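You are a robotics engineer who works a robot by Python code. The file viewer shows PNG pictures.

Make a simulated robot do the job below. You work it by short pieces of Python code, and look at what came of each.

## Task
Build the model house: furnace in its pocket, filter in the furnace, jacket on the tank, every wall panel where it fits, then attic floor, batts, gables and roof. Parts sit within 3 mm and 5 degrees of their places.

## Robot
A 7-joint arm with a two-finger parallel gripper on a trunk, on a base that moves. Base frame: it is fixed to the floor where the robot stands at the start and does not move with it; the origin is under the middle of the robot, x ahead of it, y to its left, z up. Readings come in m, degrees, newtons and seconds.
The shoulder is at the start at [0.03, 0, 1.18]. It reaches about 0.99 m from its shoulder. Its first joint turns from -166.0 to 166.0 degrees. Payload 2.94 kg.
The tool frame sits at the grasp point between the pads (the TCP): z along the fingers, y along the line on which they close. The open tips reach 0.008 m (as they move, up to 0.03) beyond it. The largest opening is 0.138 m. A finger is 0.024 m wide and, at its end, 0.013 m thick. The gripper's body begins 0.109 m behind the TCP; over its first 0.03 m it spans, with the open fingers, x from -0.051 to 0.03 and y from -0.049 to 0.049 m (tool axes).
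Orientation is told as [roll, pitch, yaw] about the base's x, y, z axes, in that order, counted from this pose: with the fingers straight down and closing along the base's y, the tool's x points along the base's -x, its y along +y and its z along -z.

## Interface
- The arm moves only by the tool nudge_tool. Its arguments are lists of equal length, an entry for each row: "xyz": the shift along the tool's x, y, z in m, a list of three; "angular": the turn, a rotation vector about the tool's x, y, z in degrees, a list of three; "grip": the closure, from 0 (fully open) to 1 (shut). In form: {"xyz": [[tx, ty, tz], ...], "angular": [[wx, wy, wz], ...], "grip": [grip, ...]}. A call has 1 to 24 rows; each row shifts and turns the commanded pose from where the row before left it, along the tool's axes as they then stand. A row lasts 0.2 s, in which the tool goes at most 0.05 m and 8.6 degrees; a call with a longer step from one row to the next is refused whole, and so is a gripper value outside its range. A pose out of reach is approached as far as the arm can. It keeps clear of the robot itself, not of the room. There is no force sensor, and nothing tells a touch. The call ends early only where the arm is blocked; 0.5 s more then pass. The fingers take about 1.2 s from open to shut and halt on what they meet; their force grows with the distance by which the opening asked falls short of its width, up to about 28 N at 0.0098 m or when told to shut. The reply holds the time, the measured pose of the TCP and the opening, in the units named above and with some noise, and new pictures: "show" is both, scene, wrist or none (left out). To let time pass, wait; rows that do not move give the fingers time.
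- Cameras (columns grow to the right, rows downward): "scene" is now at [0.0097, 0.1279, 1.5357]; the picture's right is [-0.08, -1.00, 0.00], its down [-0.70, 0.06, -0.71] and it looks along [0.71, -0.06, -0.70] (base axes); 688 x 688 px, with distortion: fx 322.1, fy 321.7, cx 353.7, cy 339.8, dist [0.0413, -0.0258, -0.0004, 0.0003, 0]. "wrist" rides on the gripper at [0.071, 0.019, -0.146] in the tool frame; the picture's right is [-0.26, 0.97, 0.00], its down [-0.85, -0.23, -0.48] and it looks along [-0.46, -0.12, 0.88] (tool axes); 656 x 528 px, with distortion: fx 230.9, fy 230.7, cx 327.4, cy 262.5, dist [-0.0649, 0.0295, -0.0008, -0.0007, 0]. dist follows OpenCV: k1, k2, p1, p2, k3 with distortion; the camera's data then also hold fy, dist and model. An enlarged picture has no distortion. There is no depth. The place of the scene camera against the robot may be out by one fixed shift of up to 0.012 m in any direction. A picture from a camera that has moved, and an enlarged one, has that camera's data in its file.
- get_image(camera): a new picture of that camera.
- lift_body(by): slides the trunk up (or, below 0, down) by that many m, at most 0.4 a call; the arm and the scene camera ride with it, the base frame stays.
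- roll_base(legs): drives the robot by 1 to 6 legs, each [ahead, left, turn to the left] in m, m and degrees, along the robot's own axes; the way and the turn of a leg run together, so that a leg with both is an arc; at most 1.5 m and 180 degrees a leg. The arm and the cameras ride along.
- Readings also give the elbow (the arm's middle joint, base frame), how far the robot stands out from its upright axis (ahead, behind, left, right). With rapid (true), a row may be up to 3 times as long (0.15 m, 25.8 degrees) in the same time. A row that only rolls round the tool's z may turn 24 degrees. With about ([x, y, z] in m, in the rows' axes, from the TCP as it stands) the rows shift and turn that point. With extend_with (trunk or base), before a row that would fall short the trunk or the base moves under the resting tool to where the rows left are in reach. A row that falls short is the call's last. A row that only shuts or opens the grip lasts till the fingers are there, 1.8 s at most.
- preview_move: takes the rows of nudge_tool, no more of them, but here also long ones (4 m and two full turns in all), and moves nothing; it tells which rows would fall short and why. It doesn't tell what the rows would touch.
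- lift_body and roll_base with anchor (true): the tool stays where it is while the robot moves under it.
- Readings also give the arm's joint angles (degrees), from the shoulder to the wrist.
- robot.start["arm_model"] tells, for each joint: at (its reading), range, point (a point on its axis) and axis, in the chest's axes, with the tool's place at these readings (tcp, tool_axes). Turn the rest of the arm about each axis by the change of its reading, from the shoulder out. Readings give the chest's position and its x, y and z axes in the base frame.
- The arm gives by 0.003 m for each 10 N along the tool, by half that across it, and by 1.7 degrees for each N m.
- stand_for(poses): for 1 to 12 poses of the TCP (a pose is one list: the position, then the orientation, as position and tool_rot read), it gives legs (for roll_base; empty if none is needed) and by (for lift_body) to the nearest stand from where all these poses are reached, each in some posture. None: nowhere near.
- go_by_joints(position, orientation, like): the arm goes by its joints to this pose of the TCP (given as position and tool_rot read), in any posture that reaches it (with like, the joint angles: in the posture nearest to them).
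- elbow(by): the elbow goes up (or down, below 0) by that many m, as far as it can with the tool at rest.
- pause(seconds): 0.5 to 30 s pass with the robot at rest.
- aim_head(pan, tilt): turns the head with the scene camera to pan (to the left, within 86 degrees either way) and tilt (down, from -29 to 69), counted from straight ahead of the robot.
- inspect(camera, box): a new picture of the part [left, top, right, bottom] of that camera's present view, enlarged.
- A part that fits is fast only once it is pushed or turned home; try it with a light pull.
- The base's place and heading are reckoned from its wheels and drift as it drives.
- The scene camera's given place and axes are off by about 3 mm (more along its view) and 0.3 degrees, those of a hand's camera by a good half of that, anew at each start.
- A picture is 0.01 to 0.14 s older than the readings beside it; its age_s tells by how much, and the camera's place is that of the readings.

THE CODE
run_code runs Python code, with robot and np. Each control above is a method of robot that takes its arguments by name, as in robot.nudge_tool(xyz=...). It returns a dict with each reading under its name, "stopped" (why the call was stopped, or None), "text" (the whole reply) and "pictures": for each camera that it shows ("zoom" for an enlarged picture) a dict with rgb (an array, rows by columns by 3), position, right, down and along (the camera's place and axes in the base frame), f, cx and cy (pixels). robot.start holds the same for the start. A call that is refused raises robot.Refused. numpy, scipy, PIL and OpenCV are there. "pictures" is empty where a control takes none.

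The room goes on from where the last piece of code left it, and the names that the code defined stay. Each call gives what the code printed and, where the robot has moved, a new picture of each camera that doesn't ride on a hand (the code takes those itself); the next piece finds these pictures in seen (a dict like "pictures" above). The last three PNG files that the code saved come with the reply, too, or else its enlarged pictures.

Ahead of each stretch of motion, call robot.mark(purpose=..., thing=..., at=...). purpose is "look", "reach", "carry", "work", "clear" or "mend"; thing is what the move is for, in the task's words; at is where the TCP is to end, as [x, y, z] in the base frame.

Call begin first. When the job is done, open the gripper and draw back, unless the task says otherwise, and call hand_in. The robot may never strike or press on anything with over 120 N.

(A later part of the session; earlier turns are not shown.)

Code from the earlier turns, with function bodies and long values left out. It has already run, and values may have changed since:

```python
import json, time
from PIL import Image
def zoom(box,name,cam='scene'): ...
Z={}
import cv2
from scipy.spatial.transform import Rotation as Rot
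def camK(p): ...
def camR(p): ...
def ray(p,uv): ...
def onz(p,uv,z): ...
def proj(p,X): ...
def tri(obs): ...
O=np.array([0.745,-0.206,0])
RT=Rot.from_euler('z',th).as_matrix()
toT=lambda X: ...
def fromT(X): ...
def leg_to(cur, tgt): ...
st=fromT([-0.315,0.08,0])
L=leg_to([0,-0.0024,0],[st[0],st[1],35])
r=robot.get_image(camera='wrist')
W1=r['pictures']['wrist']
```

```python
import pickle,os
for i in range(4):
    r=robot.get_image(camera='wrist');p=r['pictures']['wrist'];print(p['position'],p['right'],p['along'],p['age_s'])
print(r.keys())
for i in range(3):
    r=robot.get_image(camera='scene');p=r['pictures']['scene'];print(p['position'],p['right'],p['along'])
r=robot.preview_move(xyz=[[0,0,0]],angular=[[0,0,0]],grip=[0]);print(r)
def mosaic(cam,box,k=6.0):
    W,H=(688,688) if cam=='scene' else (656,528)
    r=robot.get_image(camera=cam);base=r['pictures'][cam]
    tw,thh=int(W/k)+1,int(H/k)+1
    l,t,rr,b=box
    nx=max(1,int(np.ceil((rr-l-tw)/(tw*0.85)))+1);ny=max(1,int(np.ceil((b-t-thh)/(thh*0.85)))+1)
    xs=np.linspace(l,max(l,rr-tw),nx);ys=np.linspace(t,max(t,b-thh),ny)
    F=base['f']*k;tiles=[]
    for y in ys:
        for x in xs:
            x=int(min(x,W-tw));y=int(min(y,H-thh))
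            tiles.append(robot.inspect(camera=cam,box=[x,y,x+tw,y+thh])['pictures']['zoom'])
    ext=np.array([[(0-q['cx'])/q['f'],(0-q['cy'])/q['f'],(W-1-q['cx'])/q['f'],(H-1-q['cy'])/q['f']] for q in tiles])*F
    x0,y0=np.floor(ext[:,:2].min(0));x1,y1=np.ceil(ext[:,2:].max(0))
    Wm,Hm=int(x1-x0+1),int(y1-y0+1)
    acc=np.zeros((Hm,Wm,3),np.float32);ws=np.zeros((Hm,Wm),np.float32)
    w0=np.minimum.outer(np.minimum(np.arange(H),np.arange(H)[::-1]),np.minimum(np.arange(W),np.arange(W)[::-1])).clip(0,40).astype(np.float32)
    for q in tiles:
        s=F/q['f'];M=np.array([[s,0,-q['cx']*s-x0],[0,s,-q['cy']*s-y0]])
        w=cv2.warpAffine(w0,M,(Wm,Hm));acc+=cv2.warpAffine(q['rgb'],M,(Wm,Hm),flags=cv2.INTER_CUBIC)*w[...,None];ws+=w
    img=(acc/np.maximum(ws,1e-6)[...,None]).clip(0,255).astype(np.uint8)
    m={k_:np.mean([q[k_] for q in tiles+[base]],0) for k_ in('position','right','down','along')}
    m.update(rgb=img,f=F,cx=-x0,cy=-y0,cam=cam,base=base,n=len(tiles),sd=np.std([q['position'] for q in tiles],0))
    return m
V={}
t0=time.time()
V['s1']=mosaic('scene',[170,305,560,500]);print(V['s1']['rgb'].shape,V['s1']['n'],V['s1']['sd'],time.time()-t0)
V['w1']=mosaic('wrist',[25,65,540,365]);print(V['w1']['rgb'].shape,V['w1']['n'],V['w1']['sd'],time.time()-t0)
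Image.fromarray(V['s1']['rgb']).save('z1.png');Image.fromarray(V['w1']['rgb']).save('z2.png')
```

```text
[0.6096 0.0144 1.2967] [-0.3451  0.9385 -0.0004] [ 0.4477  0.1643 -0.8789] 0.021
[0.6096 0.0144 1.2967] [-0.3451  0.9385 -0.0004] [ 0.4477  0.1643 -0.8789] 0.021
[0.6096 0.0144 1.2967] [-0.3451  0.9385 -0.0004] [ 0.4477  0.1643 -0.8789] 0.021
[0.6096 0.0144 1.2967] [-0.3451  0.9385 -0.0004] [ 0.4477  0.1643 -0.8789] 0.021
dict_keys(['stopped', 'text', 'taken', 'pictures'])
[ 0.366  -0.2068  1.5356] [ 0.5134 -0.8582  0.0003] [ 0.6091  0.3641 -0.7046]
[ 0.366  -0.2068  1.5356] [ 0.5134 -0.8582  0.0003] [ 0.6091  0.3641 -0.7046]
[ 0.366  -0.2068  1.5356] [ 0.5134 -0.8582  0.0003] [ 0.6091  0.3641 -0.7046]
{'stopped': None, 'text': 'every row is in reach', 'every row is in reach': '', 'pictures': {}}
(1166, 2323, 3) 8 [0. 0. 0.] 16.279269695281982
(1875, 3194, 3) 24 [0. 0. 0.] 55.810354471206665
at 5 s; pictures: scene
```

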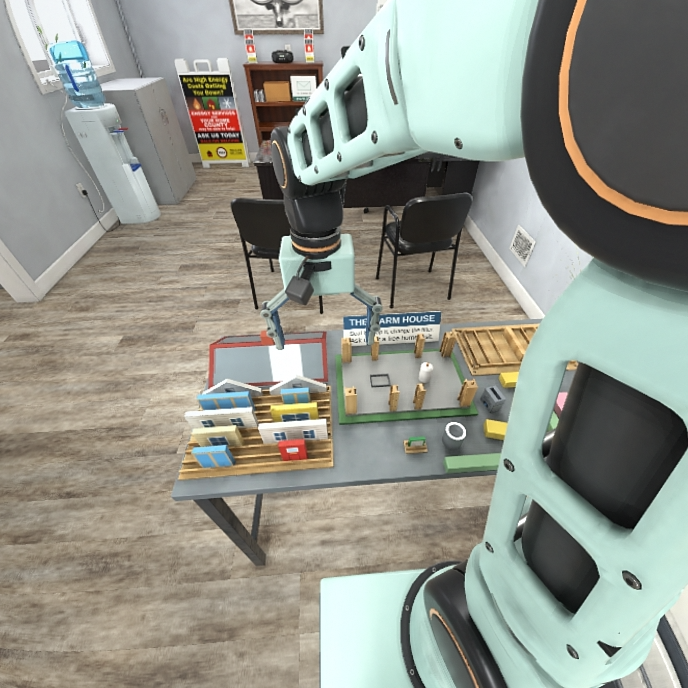

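View /workdir/runs/start0/z1.png

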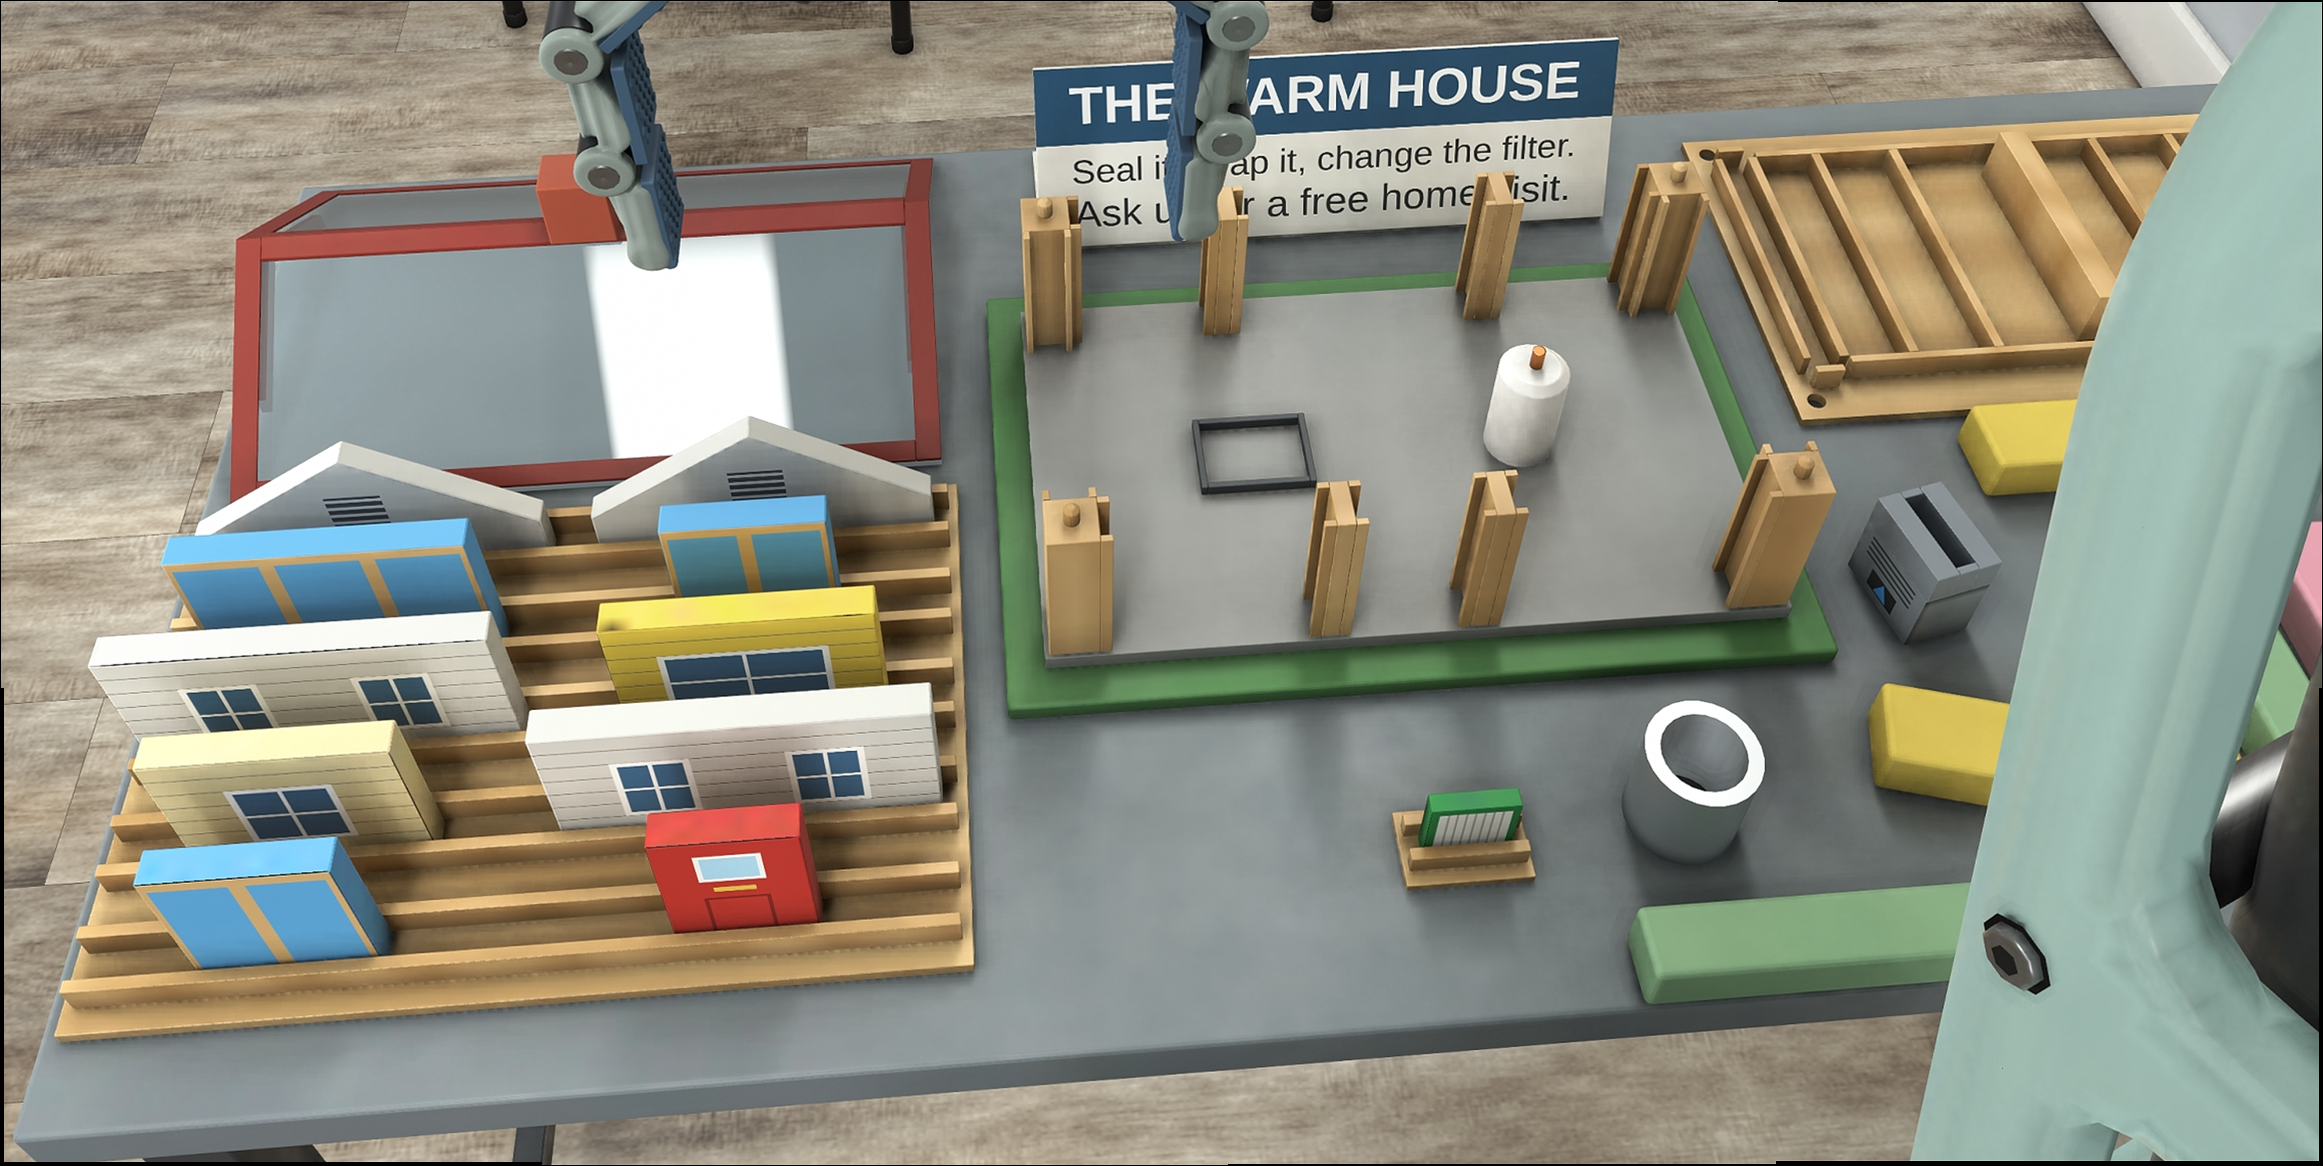

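View /workdir/runs/start0/z2.png

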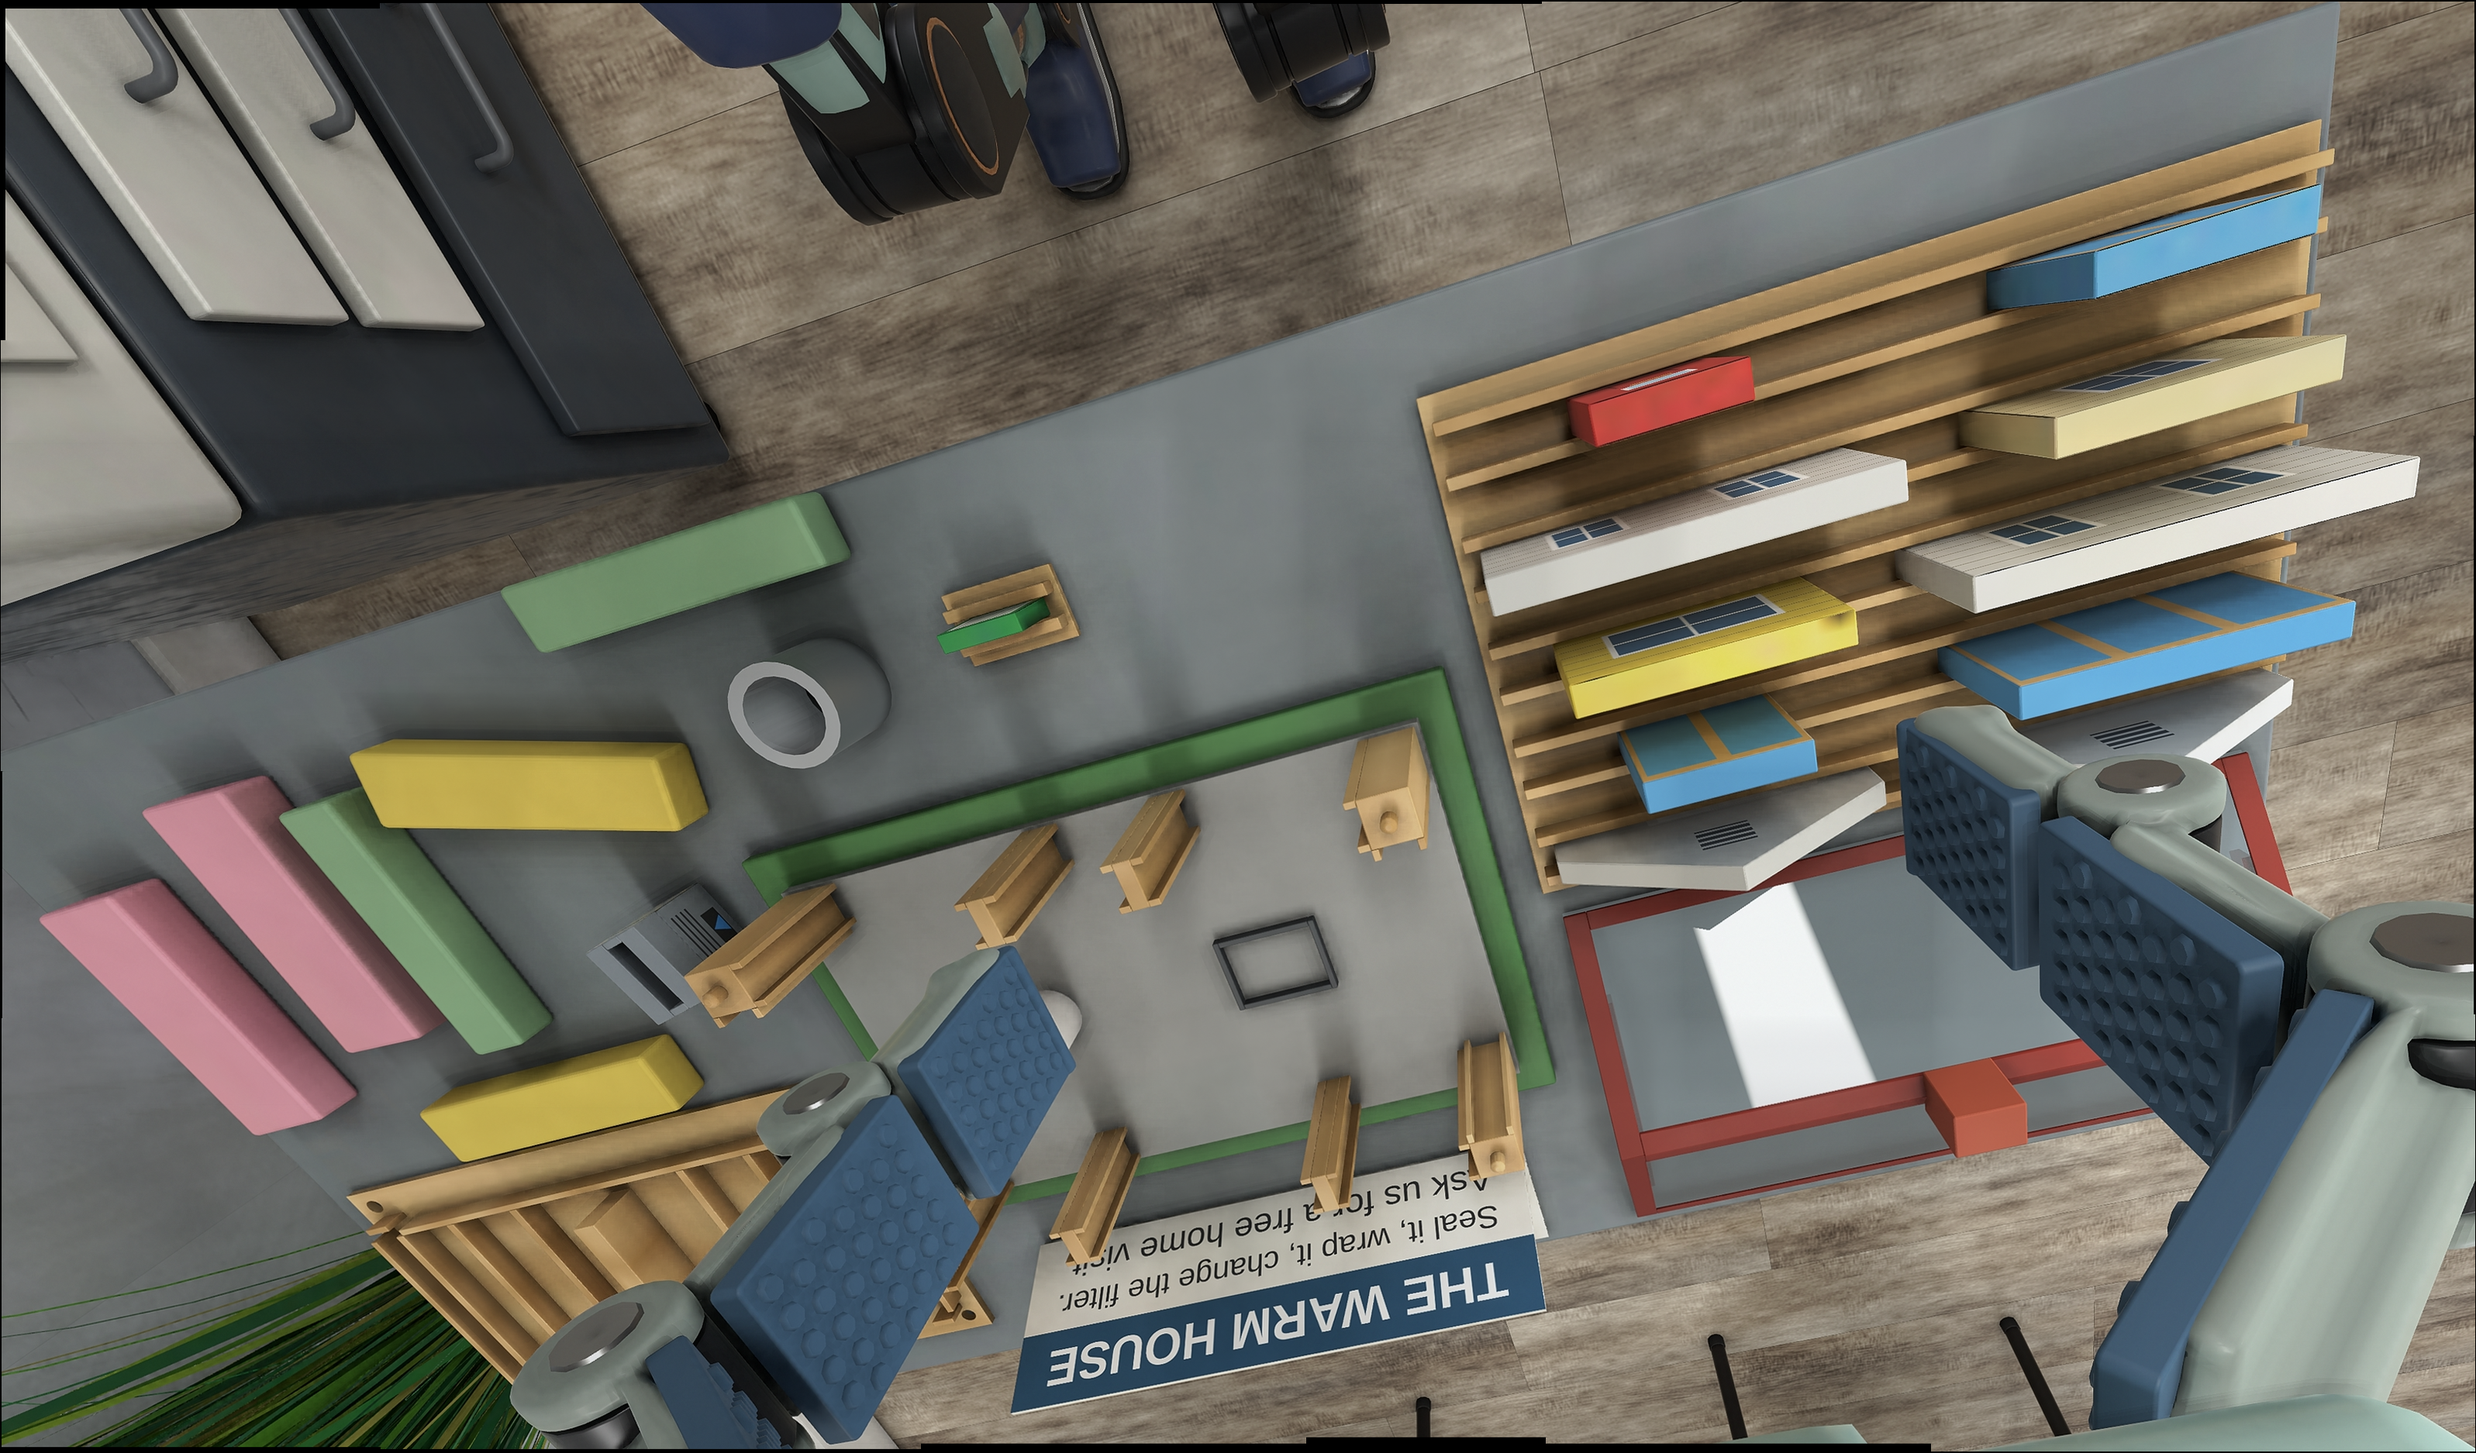

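```python
kw=3194/2520
C={ # name: scene px, wrist display px
'rackFR':((973,965),(1442,406)),'rackFL':((55,1036),(2363,122)),'rackBR':((957,484),(1571,909)),
'grFL':((1008,708),(1469,681)),'grFR':((1837,650),(756,877)),'grBL':((987,299),(1583,1103)),
'pkBL':((1191,419),(1361,1001)),'pkBR':((1304,413),(1262,1027)),'pkFL':((1201,488),(1338,932)),'pkFR':((1316,481),(1234,958)),
'redFL':((646,847),(1783,364)),'redFR':((803,837),(1617,410)),'redBL':((648,814),(1785,406)),'redBR':((801,803),(1623,454)),
'b1FL':((134,885),(2363,187)),'b1FR':((333,871),(2132,256)),'b1BL':((141,851),(2360,236)),'b1BR':((336,837),(2133,303)),
'beFL':((134,769),(2388,341)),'beFR':((391,752),(2093,424)),'beBL':((140,737),(2385,385)),'beBR':((394,720),(2094,467)),
'w1FL':((526,743),(1940,468)),'w1FR':((932,714),(1513,588)),'w1BL':((529,711),(1942,509)),'w1BR':((930,683),(1520,627)),
'w2FL':((88,667),(2463,464)),'w2FR':((488,641),(2009,585)),'w2BL':((94,637),(2460,505)),'w2BR':((490,611),(2011,624)),
'yFL':((597,633),(1889,620)),'yFR':((877,615),(1598,696)),'yBL':((599,604),(1891,655)),'yBR':((875,586),(1605,731)),
'b2FL':((162,565),(2398,611)),'b2FR':((466,546),(2057,699)),'b2BL':((168,537),(2396,647)),'b2BR':((468,519),(2058,733)),
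'b3FL':((659,533),(1847,753)),'b3FR':((827,522),(1674,797)),'b3BL':((661,506),(1849,785)),'b3BR':((826,495),(1679,828)),
'g1apF':((749,439),(1776,877)),'g1apB':((750,416),(1780,906)),
'filtFL':((1428,812),(1034,621)),'filtFR':((1523,805),(954,646)),'filtBL':((1428,795),(1040,641)),'filtBR':((1520,789),(962,665)),
'jacket':((1704,753),(798,727)),
'fuFR':((2001,563),(598,971)),'fuFL':((1937,582),(645,937)),'fuBR':((1943,483),(670,1042)),
'pegFL':((1072,510),(1413,838)),'pegFR':((1805,461),(726,1014)),'pegBL':((1045,205),(1524,1190)),
'signTL':((1034,69),(1573,1333)),'signTR':((1618,39),(1029,1437)),
'chFR':((612,171),(1988,1135)),'chFL':((537,175),(2062,1122)),
'atFLh':((1816,401),(None)),'atBLh':((1707,154),(986,1339)),'atBL':((1682,143),(1012,1347)),
'rfFR':((942,461),(1591,931)),'rfBR':((933,158),(1668,1238)),
}
P={}
for n,(a,b) in C.items():
    if b is None: continue
    X,e=tri([(V['s1'],a),(V['w1'],np.array(b)*kw)]);P[n]=X;print(n,(toT(X)*1000).round(1),e)
```

```text
rackFR [ 22.8 242.  785.8] [0.0012, 0.0012]
rackFL [ 18.7 593.2 793.4] [0.003, 0.003]
rackBR [268.1 243.9 774. ] [0.0014, 0.0014]
grFL [135.4 223.6 786.7] [0.0012, 0.0012]
grFR [ 137.3 -147.7  789.5] [0.0006, 0.0006]
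grBL [398.3 224.4 764.9] [0.0004, 0.0004]
pkBL [279.2 127.6 800.4] [0.0004, 0.0004]
pkBR [282.8  70.8 796.2] [0.0002, 0.0002]
pkFL [238.9 127.5 798.2] [0.0009, 0.0009]
pkFR [238.2  72.3 799.9] [0.0002, 0.0002]
redFL [ 38.7 359.1 869.8] [0.0025, 0.0025]
redFR [ 38.3 301.7 869.5] [0.0024, 0.0024]
redBL [ 51.7 358.9 869.8] [0.0018, 0.0018]
redBR [ 52.5 302.1 868.5] [0.0015, 0.0015]
b1FL [ 35.5 540.1 875.5] [0.0029, 0.0029]
b1FR [ 36.1 470.6 874.2] [0.003, 0.003]
b1BL [ 49.  541.5 874.5] [0.0027, 0.0027]
b1BR [ 49.9 472.3 873. ] [0.0026, 0.0026]
beFL [ 82.1 552.6 876.2] [0.003, 0.003]
beFR [ 83.4 458.8 873.8] [0.0031, 0.0031]
beBL [ 95.9 554.1 875.5] [0.0027, 0.0027]
beBR [ 97.8 460.4 872.3] [0.0028, 0.0028]
w1FL [ 85.  408.8 870.2] [0.0025, 0.0025]
w1FR [ 87.2 253.2 866.7] [0.0018, 0.0018]
w1BL [ 99.1 409.3 869.7] [0.0022, 0.0022]
w1BR [101.9 253.1 865.4] [0.001, 0.001]
w2FL [128.2 582.5 876.6] [0.0029, 0.0029]
w2FR [131.  429.9 872.3] [0.0031, 0.0031]
w2BL [142.5 584.4 875.8] [0.0028, 0.0028]
w2BR [146.2 431.4 870.4] [0.0027, 0.0027]
yFL [134.  387.8 867.8] [0.0026, 0.0026]
yFR [136.1 275.6 863.7] [0.0022, 0.0022]
yBL [147.5 388.  868. ] [0.0021, 0.0021]
yBR [151.  276.1 862.6] [0.0017, 0.0017]
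b2FL [174.7 566.3 877.5] [0.0032, 0.0032]
b2FR [178.9 446.5 871.8] [0.0035, 0.0035]
b2BL [188.3 567.1 878. ] [0.0031, 0.0031]
b2BR [193.7 447.9 870.2] [0.0031, 0.0031]
b3FL [183.5 368.  865. ] [0.0027, 0.0027]
b3FR [186.4 297.7 860.6] [0.0024, 0.0024]
b3BL [197.4 367.9 864.9] [0.0023, 0.0023]
b3BR [200.4 297.9 861. ] [0.0019, 0.0019]
g1apF [231.3 333.1 864.5] [0.0028, 0.0028]
g1apB [247.7 333.9 860.4] [0.0027, 0.0027]
filtFL [ 55.6  57.1 823.1] [0.0002, 0.0002]
filtFR [ 56.6  18.4 821.2] [0.0001, 0.0001]
filtBL [ 63.9  55.1 821.1] [0.0003, 0.0003]
filtBR [ 64.9  17.2 819.1] [0.0002, 0.0002]
jacket [ 69.4 -57.6 830.8] [0.0006, 0.0006]
fuFR [ 150.8 -214.5  831.6] [0.0015, 0.0015]
fuFL [ 140.8 -180.8  833.5] [0.0004, 0.0004]
fuBR [ 195.9 -206.5  830.1] [0.0014, 0.0014]
pegFL [167.8 192.4 883.7] [0.0008, 0.0008]
pegFR [ 167.4 -116.6  889.4] [0.0002, 0.0002]
pegBL [374.5 191.3 859.2] [0.0013, 0.0013]
signTL [493.  191.6 846.8] [0.0011, 0.0011]
signTR [ 456.7 -116.1  880.9] [0.0019, 0.0019]
chFR [323.7 387.2 944.6] [0.0019, 0.0019]
chFL [340.4 424.6 927.8] [0.0007, 0.0007]
atBLh [ 467.3 -189.8  782.8] [0.0019, 0.0019]
atBL [ 482.9 -180.9  777.7] [0.002, 0.002]
rfFR [285.  251.3 771.1] [0.0016, 0.0016]
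rfBR [546.4 254.2 731.9] [0.0011, 0.0011]
at 5 s; pictures: none, as the robot has not moved
```

```python
from scipy.spatial.transform import Slerp
R0=np.diag([-1.,1,-1])
def Rtool_read(rot): return Rot.from_euler('xyz',rot,degrees=True).as_matrix()@R0
def RtoolT(yaw,pitch=0,roll=0):  # orientation in base frame from angles in table frame
    return RT@Rot.from_euler('y',pitch,degrees=True).as_matrix()@Rot.from_euler('x',roll,degrees=True).as_matrix()@Rot.from_euler('z',yaw,degrees=True).as_matrix()@R0
def mm(X): return fromT(np.array(X,float)/1000)
def Tmm(X): return toT(X)*1000
def angT(R): return Rot.from_matrix(RT.T@R@R0).as_euler('zxy',degrees=True) # yaw, roll, pitch
class S: pass
S.p=np.array([0.678,0.0387,1.1514]);S.R=Rtool_read([0,0,35.35]);S.g=0.0;S.log=[];S.last=None
def gw(w): return float(np.clip(1-w/138.,0,1))
def plan(wps,v=0.042,w=7.5,blend=0.03,grip=None,gspan=(0,1),rspan=None,nmin=2,slow_end=0):
    # wps: list of (pos_base, R or None); smooth path with rounded corners, eased
    pts=[S.p]+[np.array(p) for p,_ in wps];Rs=[S.R]
    for _,R in wps: Rs.append(Rs[-1] if R is None else R)
    seg=[max(np.linalg.norm(pts[i+1]-pts[i])/v,np.degrees(Rot.from_matrix(Rs[i].T@Rs[i+1]).magnitude())/w,1e-3) for i in range(len(wps))]
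    cum=np.r_[0,np.cumsum(seg)];sl=Slerp(cum,Rot.from_matrix(np.array(Rs)))
    def pos(s):
        for i in range(1,len(pts)-1):
            la,lb=np.linalg.norm(pts[i]-pts[i-1]),np.linalg.norm(pts[i+1]-pts[i])
            bl=blend[i-1] if np.ndim(blend) else blend
            d=min(bl,la/2,lb/2)
            if d<1e-5: continue
            sa,sb=cum[i]-seg[i-1]*d/la,cum[i]+seg[i]*d/lb
            if sa<s<sb:
                u=(s-sa)/(sb-sa);A=pts[i]+(pts[i-1]-pts[i])*d/la;B=pts[i]+(pts[i+1]-pts[i])*d/lb
                return (1-u)**2*A+2*u*(1-u)*pts[i]+u*u*B
        return np.array([np.interp(s,cum,[p[k] for p in pts]) for k in range(3)])
    n=max(nmin,int(np.ceil(cum[-1]+1.5+slow_end)))
    while True:
        k=np.arange(n)+0.5;sp=np.minimum(1,np.minimum(k/1.6,(n-k)/(1.6+2*slow_end)));sp=sp/sp.sum()*cum[-1]
        if sp.max()<=1.1: break
        n+=1
    ss=np.minimum(np.cumsum(sp),cum[-1])
    poses=[(pos(s),sl(s).as_matrix()) for s in ss]
    gs=[S.g if grip is None else float(S.g+(grip-S.g)*np.clip(((i+1)/n-gspan[0])/(gspan[1]-gspan[0]),0,1)) for i in range(n)]
    return poses,gs
def rows_of(poses,gs):
    p,R=S.p,S.R;xyz=[];ang=[]
    for q,Q in poses:
        xyz.append([float(x) for x in R.T@(q-p)]);ang.append([float(x) for x in Rot.from_matrix(R.T@Q).as_rotvec(degrees=True)]);p,R=q,Q
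    return dict(xyz=xyz,angular=ang,grip=[float(g) for g in gs])
def report(r):
    S.last=r;pm=np.array(r['position']);Rm=Rtool_read(r['tool_rot'])
    S.log.append((r['time_s'],S.p.copy(),S.R.copy(),pm,Rm,r['width']))
    print('t',r['time_s'],'meas',Tmm(pm).round(1),angT(Rm).round(2),'cmd',Tmm(S.p).round(1),angT(S.R).round(2),'w',r['width'],'stop',r['stopped'],'J',r['joint angles'],'chest z',r['chest position'][2])
    ex=[l for l in r['text'].split('\n') if not any(l.startswith(k) for k in('time_s','position','tool_rot','width','joint angles','elbow','trunk travel','robot x','stands out','chest','head pan'))]
    if ex: print(ex)
def run(poses,gs,**kw):
    for i in range(0,len(poses),24):
        r=robot.nudge_tool(**rows_of(poses[i:i+24],gs[i:i+24]),**kw)
        j=min(i+24,len(poses))-1;S.p,S.R=poses[j];S.g=gs[j];report(r)
        if r['stopped']: break
    return r
def go(wps,preview=False,**kw):
    poses,gs=plan(wps,**kw);print(len(poses),'rows')
    if preview:
        print(robot.preview_move(**rows_of(poses[:24],gs[:24]))['text']);return
    return run(poses,gs)
def setgrip(g):
    return run([(S.p,S.R)],[g])
def mark(purpose,thing,Xmm): robot.mark(purpose=purpose,thing=thing,at=[round(float(x),4) for x in mm(Xmm)])
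def shot(name,box,cam='wrist',k=6.0):
    m=mosaic(cam,box,k);m['read']=S.last;m['cmd']=(S.p.copy(),S.R.copy());V[name]=m
    pickle.dump(m,open(name+'.pkl','wb'));Image.fromarray(m['rgb']).save(name+'.jpg',quality=93);return m
mark('reach','furnace',[168,-194,845])
r=go([(mm([165,-180,975]),RtoolT(12)),(mm([168,-194,935]),RtoolT(13))],grip=gw(56),blend=0.04)
r=robot.get_image(camera='wrist');Image.fromarray(r['pictures']['wrist']['rgb']).save('w.png')
```

```text
14 rows
t 7.9 meas [ 169.9 -194.2  936.2] [13.   -0.02  0.1 ] cmd [ 168. -194.  935.] [13.  0.  0.] w 0.0556 stop None J [26.4, 41.9, -7.9, 92.7, 7.2, 46.0, -49.9] chest z 1.1796
["joints allow a turn about the tool's z of: [260.0, -170.0]"]
at 8 s; pictures: scene, w.png
```

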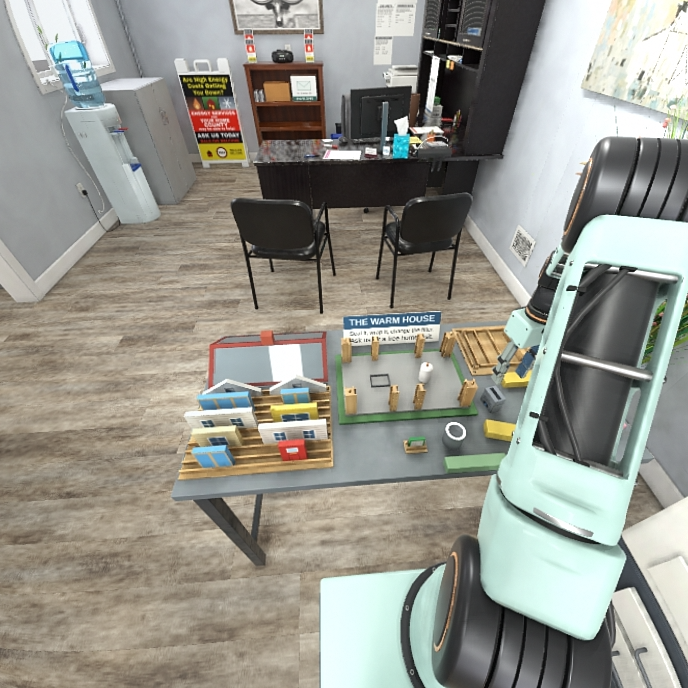

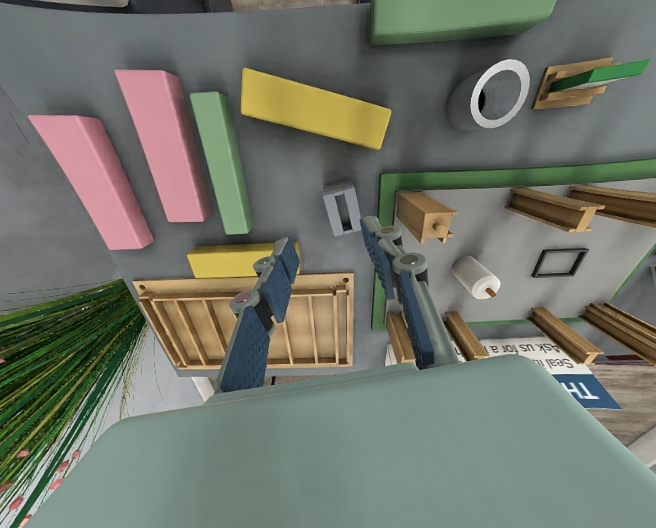

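```python
m=shot('w2',[20,40,656,385]);print(m['rgb'].shape,m['position'],Tmm(m['position']))
m=shot('s2',[170,305,560,500],'scene');print(m['position'],m['along'])
def crop(m,c,half,out=None,s=1.0,name=None):
    im=m['rgb'];x0,y0=int(c[0]-half[0]),int(c[1]-half[1])
    M=np.array([[s,0,-x0*s],[0,s,-y0*s]]);o=cv2.warpAffine(im,M,(int(2*half[0]*s),int(2*half[1]*s)),flags=cv2.INTER_CUBIC)
    if name: Image.fromarray(o).save(name+'.png')
    return o
im=V['w2']['rgb'];Image.fromarray(im[:,1900:]).save('a.jpg',quality=93);Image.fromarray(im[:,:2400]).save('b.jpg',quality=93)
```

```text
(2151, 3922, 3) [ 0.933  -0.3062  1.0793] [  96.5282 -189.9114 1079.3   ]
[ 0.3665 -0.207   1.5356] [ 0.6088  0.3642 -0.7047]
at 8 s; pictures: 109_zoom.png, 110_zoom.png, 111_zoom.png
```

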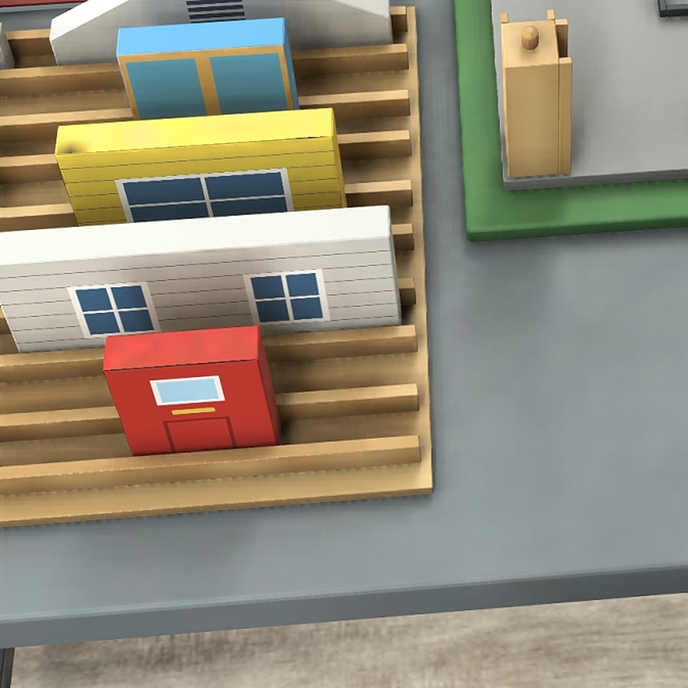

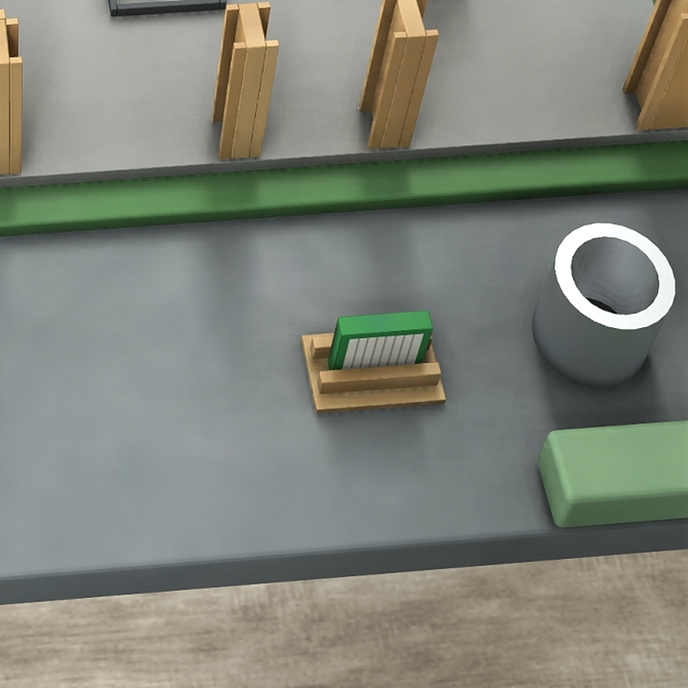

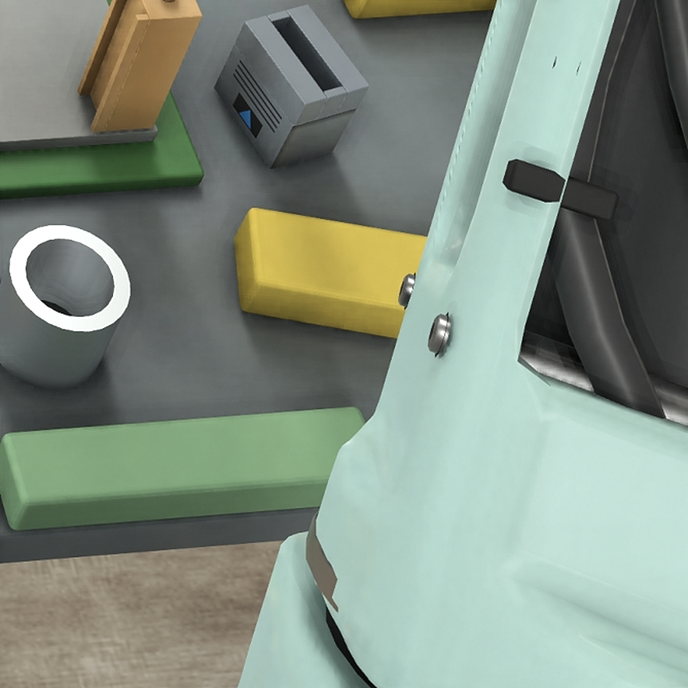

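View /workdir/runs/start0/a.jpg

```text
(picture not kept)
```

```python
k2=2022/1869
f2=lambda u:np.array([u[0]*k2+1900,u[1]*k2])
C2={'grFR':(293,778),'pkFR':(1253,1205),'pkFL':(1501,1205),'pkBL':(1416,1358),'pkBR':(1184,1367),'filtFR':(1490,198),'filtFL':(1742,183),'filtBL':(1713,247),'filtBR':(1466,262),'jacket':(987,312),'pegFR':(628,1085),'fuFL':(149,858),'fuBR':(35,1134)}
for n,u in C2.items():
    X,e=tri([(V['w2'],f2(u)),(V['w1'],np.array(C[n][1])*kw)]);print(n,Tmm(X).round(1),e,(proj(V['s1'],X)-C[n][0]).round(1))
for n,u,z in [('postFR outer top',(546,1001),868),('postFR inner top',(669,1135),868),('',(699,993),868),('',(735,993),868),('',(731,1009),868),('',(524,1141),868),('',(518,1171),868),('',(537,1171),868),('',(702,1134),868),('',(706,1118),868),('mid',(1456,961),868),('mid',(1586,955),868),('mid',(1387,1105),868),('mid',(1508,1099),868),('web',(1493,959),868),('web',(1549,957),868),('postbot',(396,886),790),('slab',(381,878),790),('midbot',(1048,857),790),('midbot',(1012,965),790),('mid2bot',(1390,841),790),('backbot',(665,1557),790),('backbot',(727,1554),790),('backbot',(1172,1540),790),('backbot',(1235,1537),790),('pipe',(944,1462),855)]:
    print(n,Tmm(onz(V['w2'],f2(u),z/1000)).round(1))
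```

```text
grFR [ 132.5 -132.6  809. ] [0.0004, 0.0004] [-17.1 -14.2]
pkFR [226.9  81.5 823.8] [0.0004, 0.0004] [-12.1 -10.6]
pkFL [227.6 135.  824.1] [0.0007, 0.0007] [-12.9 -12.4]
pkBL [266.5 134.3 825.1] [0.0006, 0.0006] [-10.2 -10.7]
pkBR [267.6  81.5 825.2] [0.0001, 0.0001] [-12.6 -12.8]
filtFR [ 55.   28.5 840.9] [0.0001, 0.0001] [-16.8 -19.1]
filtFL [ 54.4  64.4 840.6] [0.0003, 0.0003] [-12.  -18.3]
filtBL [ 62.1  63.6 841.5] [0.0001, 0.0001] [-13.5 -20.4]
filtBR [ 62.6  28.3 841.5] [0.0, 0.0] [-17.4 -21.4]
jacket [ 67.3 -45.5 849.7] [0.0003, 0.0003] [-16.9 -18.7]
pegFR [ 162.1 -102.4  905.3] [0.0004, 0.0004] [-19.4 -11.9]
fuFL [ 137.6 -165.4  850.3] [0.0011, 0.0011] [-19.8 -15.2]
fuBR [ 188.4 -186.2  852. ] [0.0001, 0.0001] [-21.6 -16.8]
postFR outer top [ 161.2 -100.2  868. ]
postFR inner top [186.3 -74.5 868. ]
 [160.8 -74.9 868. ]
 [161.  -68.9 868. ]
 [163.7 -68.9 868. ]
 [186.5 -99.9 868. ]
 [ 192.2 -100.1  868. ]
 [192.4 -96.7 868. ]
 [186.3 -68.7 868. ]
 [183.3 -68.7 868. ]
mid [160.   48.9 868. ]
mid [159.8  69.8 868. ]
mid [185.3  49.5 868. ]
mid [185.  70. 868.]
web [159.9  54.8 868. ]
web [160.   63.8 868. ]
postbot [ 157.9 -104.4  790. ]
slab [ 156.  -107.9  790. ]
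midbot [157.   36.8 790. ]
midbot [180.6  37.  790. ]
mid2bot [156.4 109.6 790. ]
backbot [352.   -5.2 790. ]
backbot [351.6  12.5 790. ]
backbot [351.1 139.5 790. ]
backbot [350.6 157.1 790. ]
pipe [270.2   7.8 855. ]
at 8 s; pictures: none, as the robot has not moved
```

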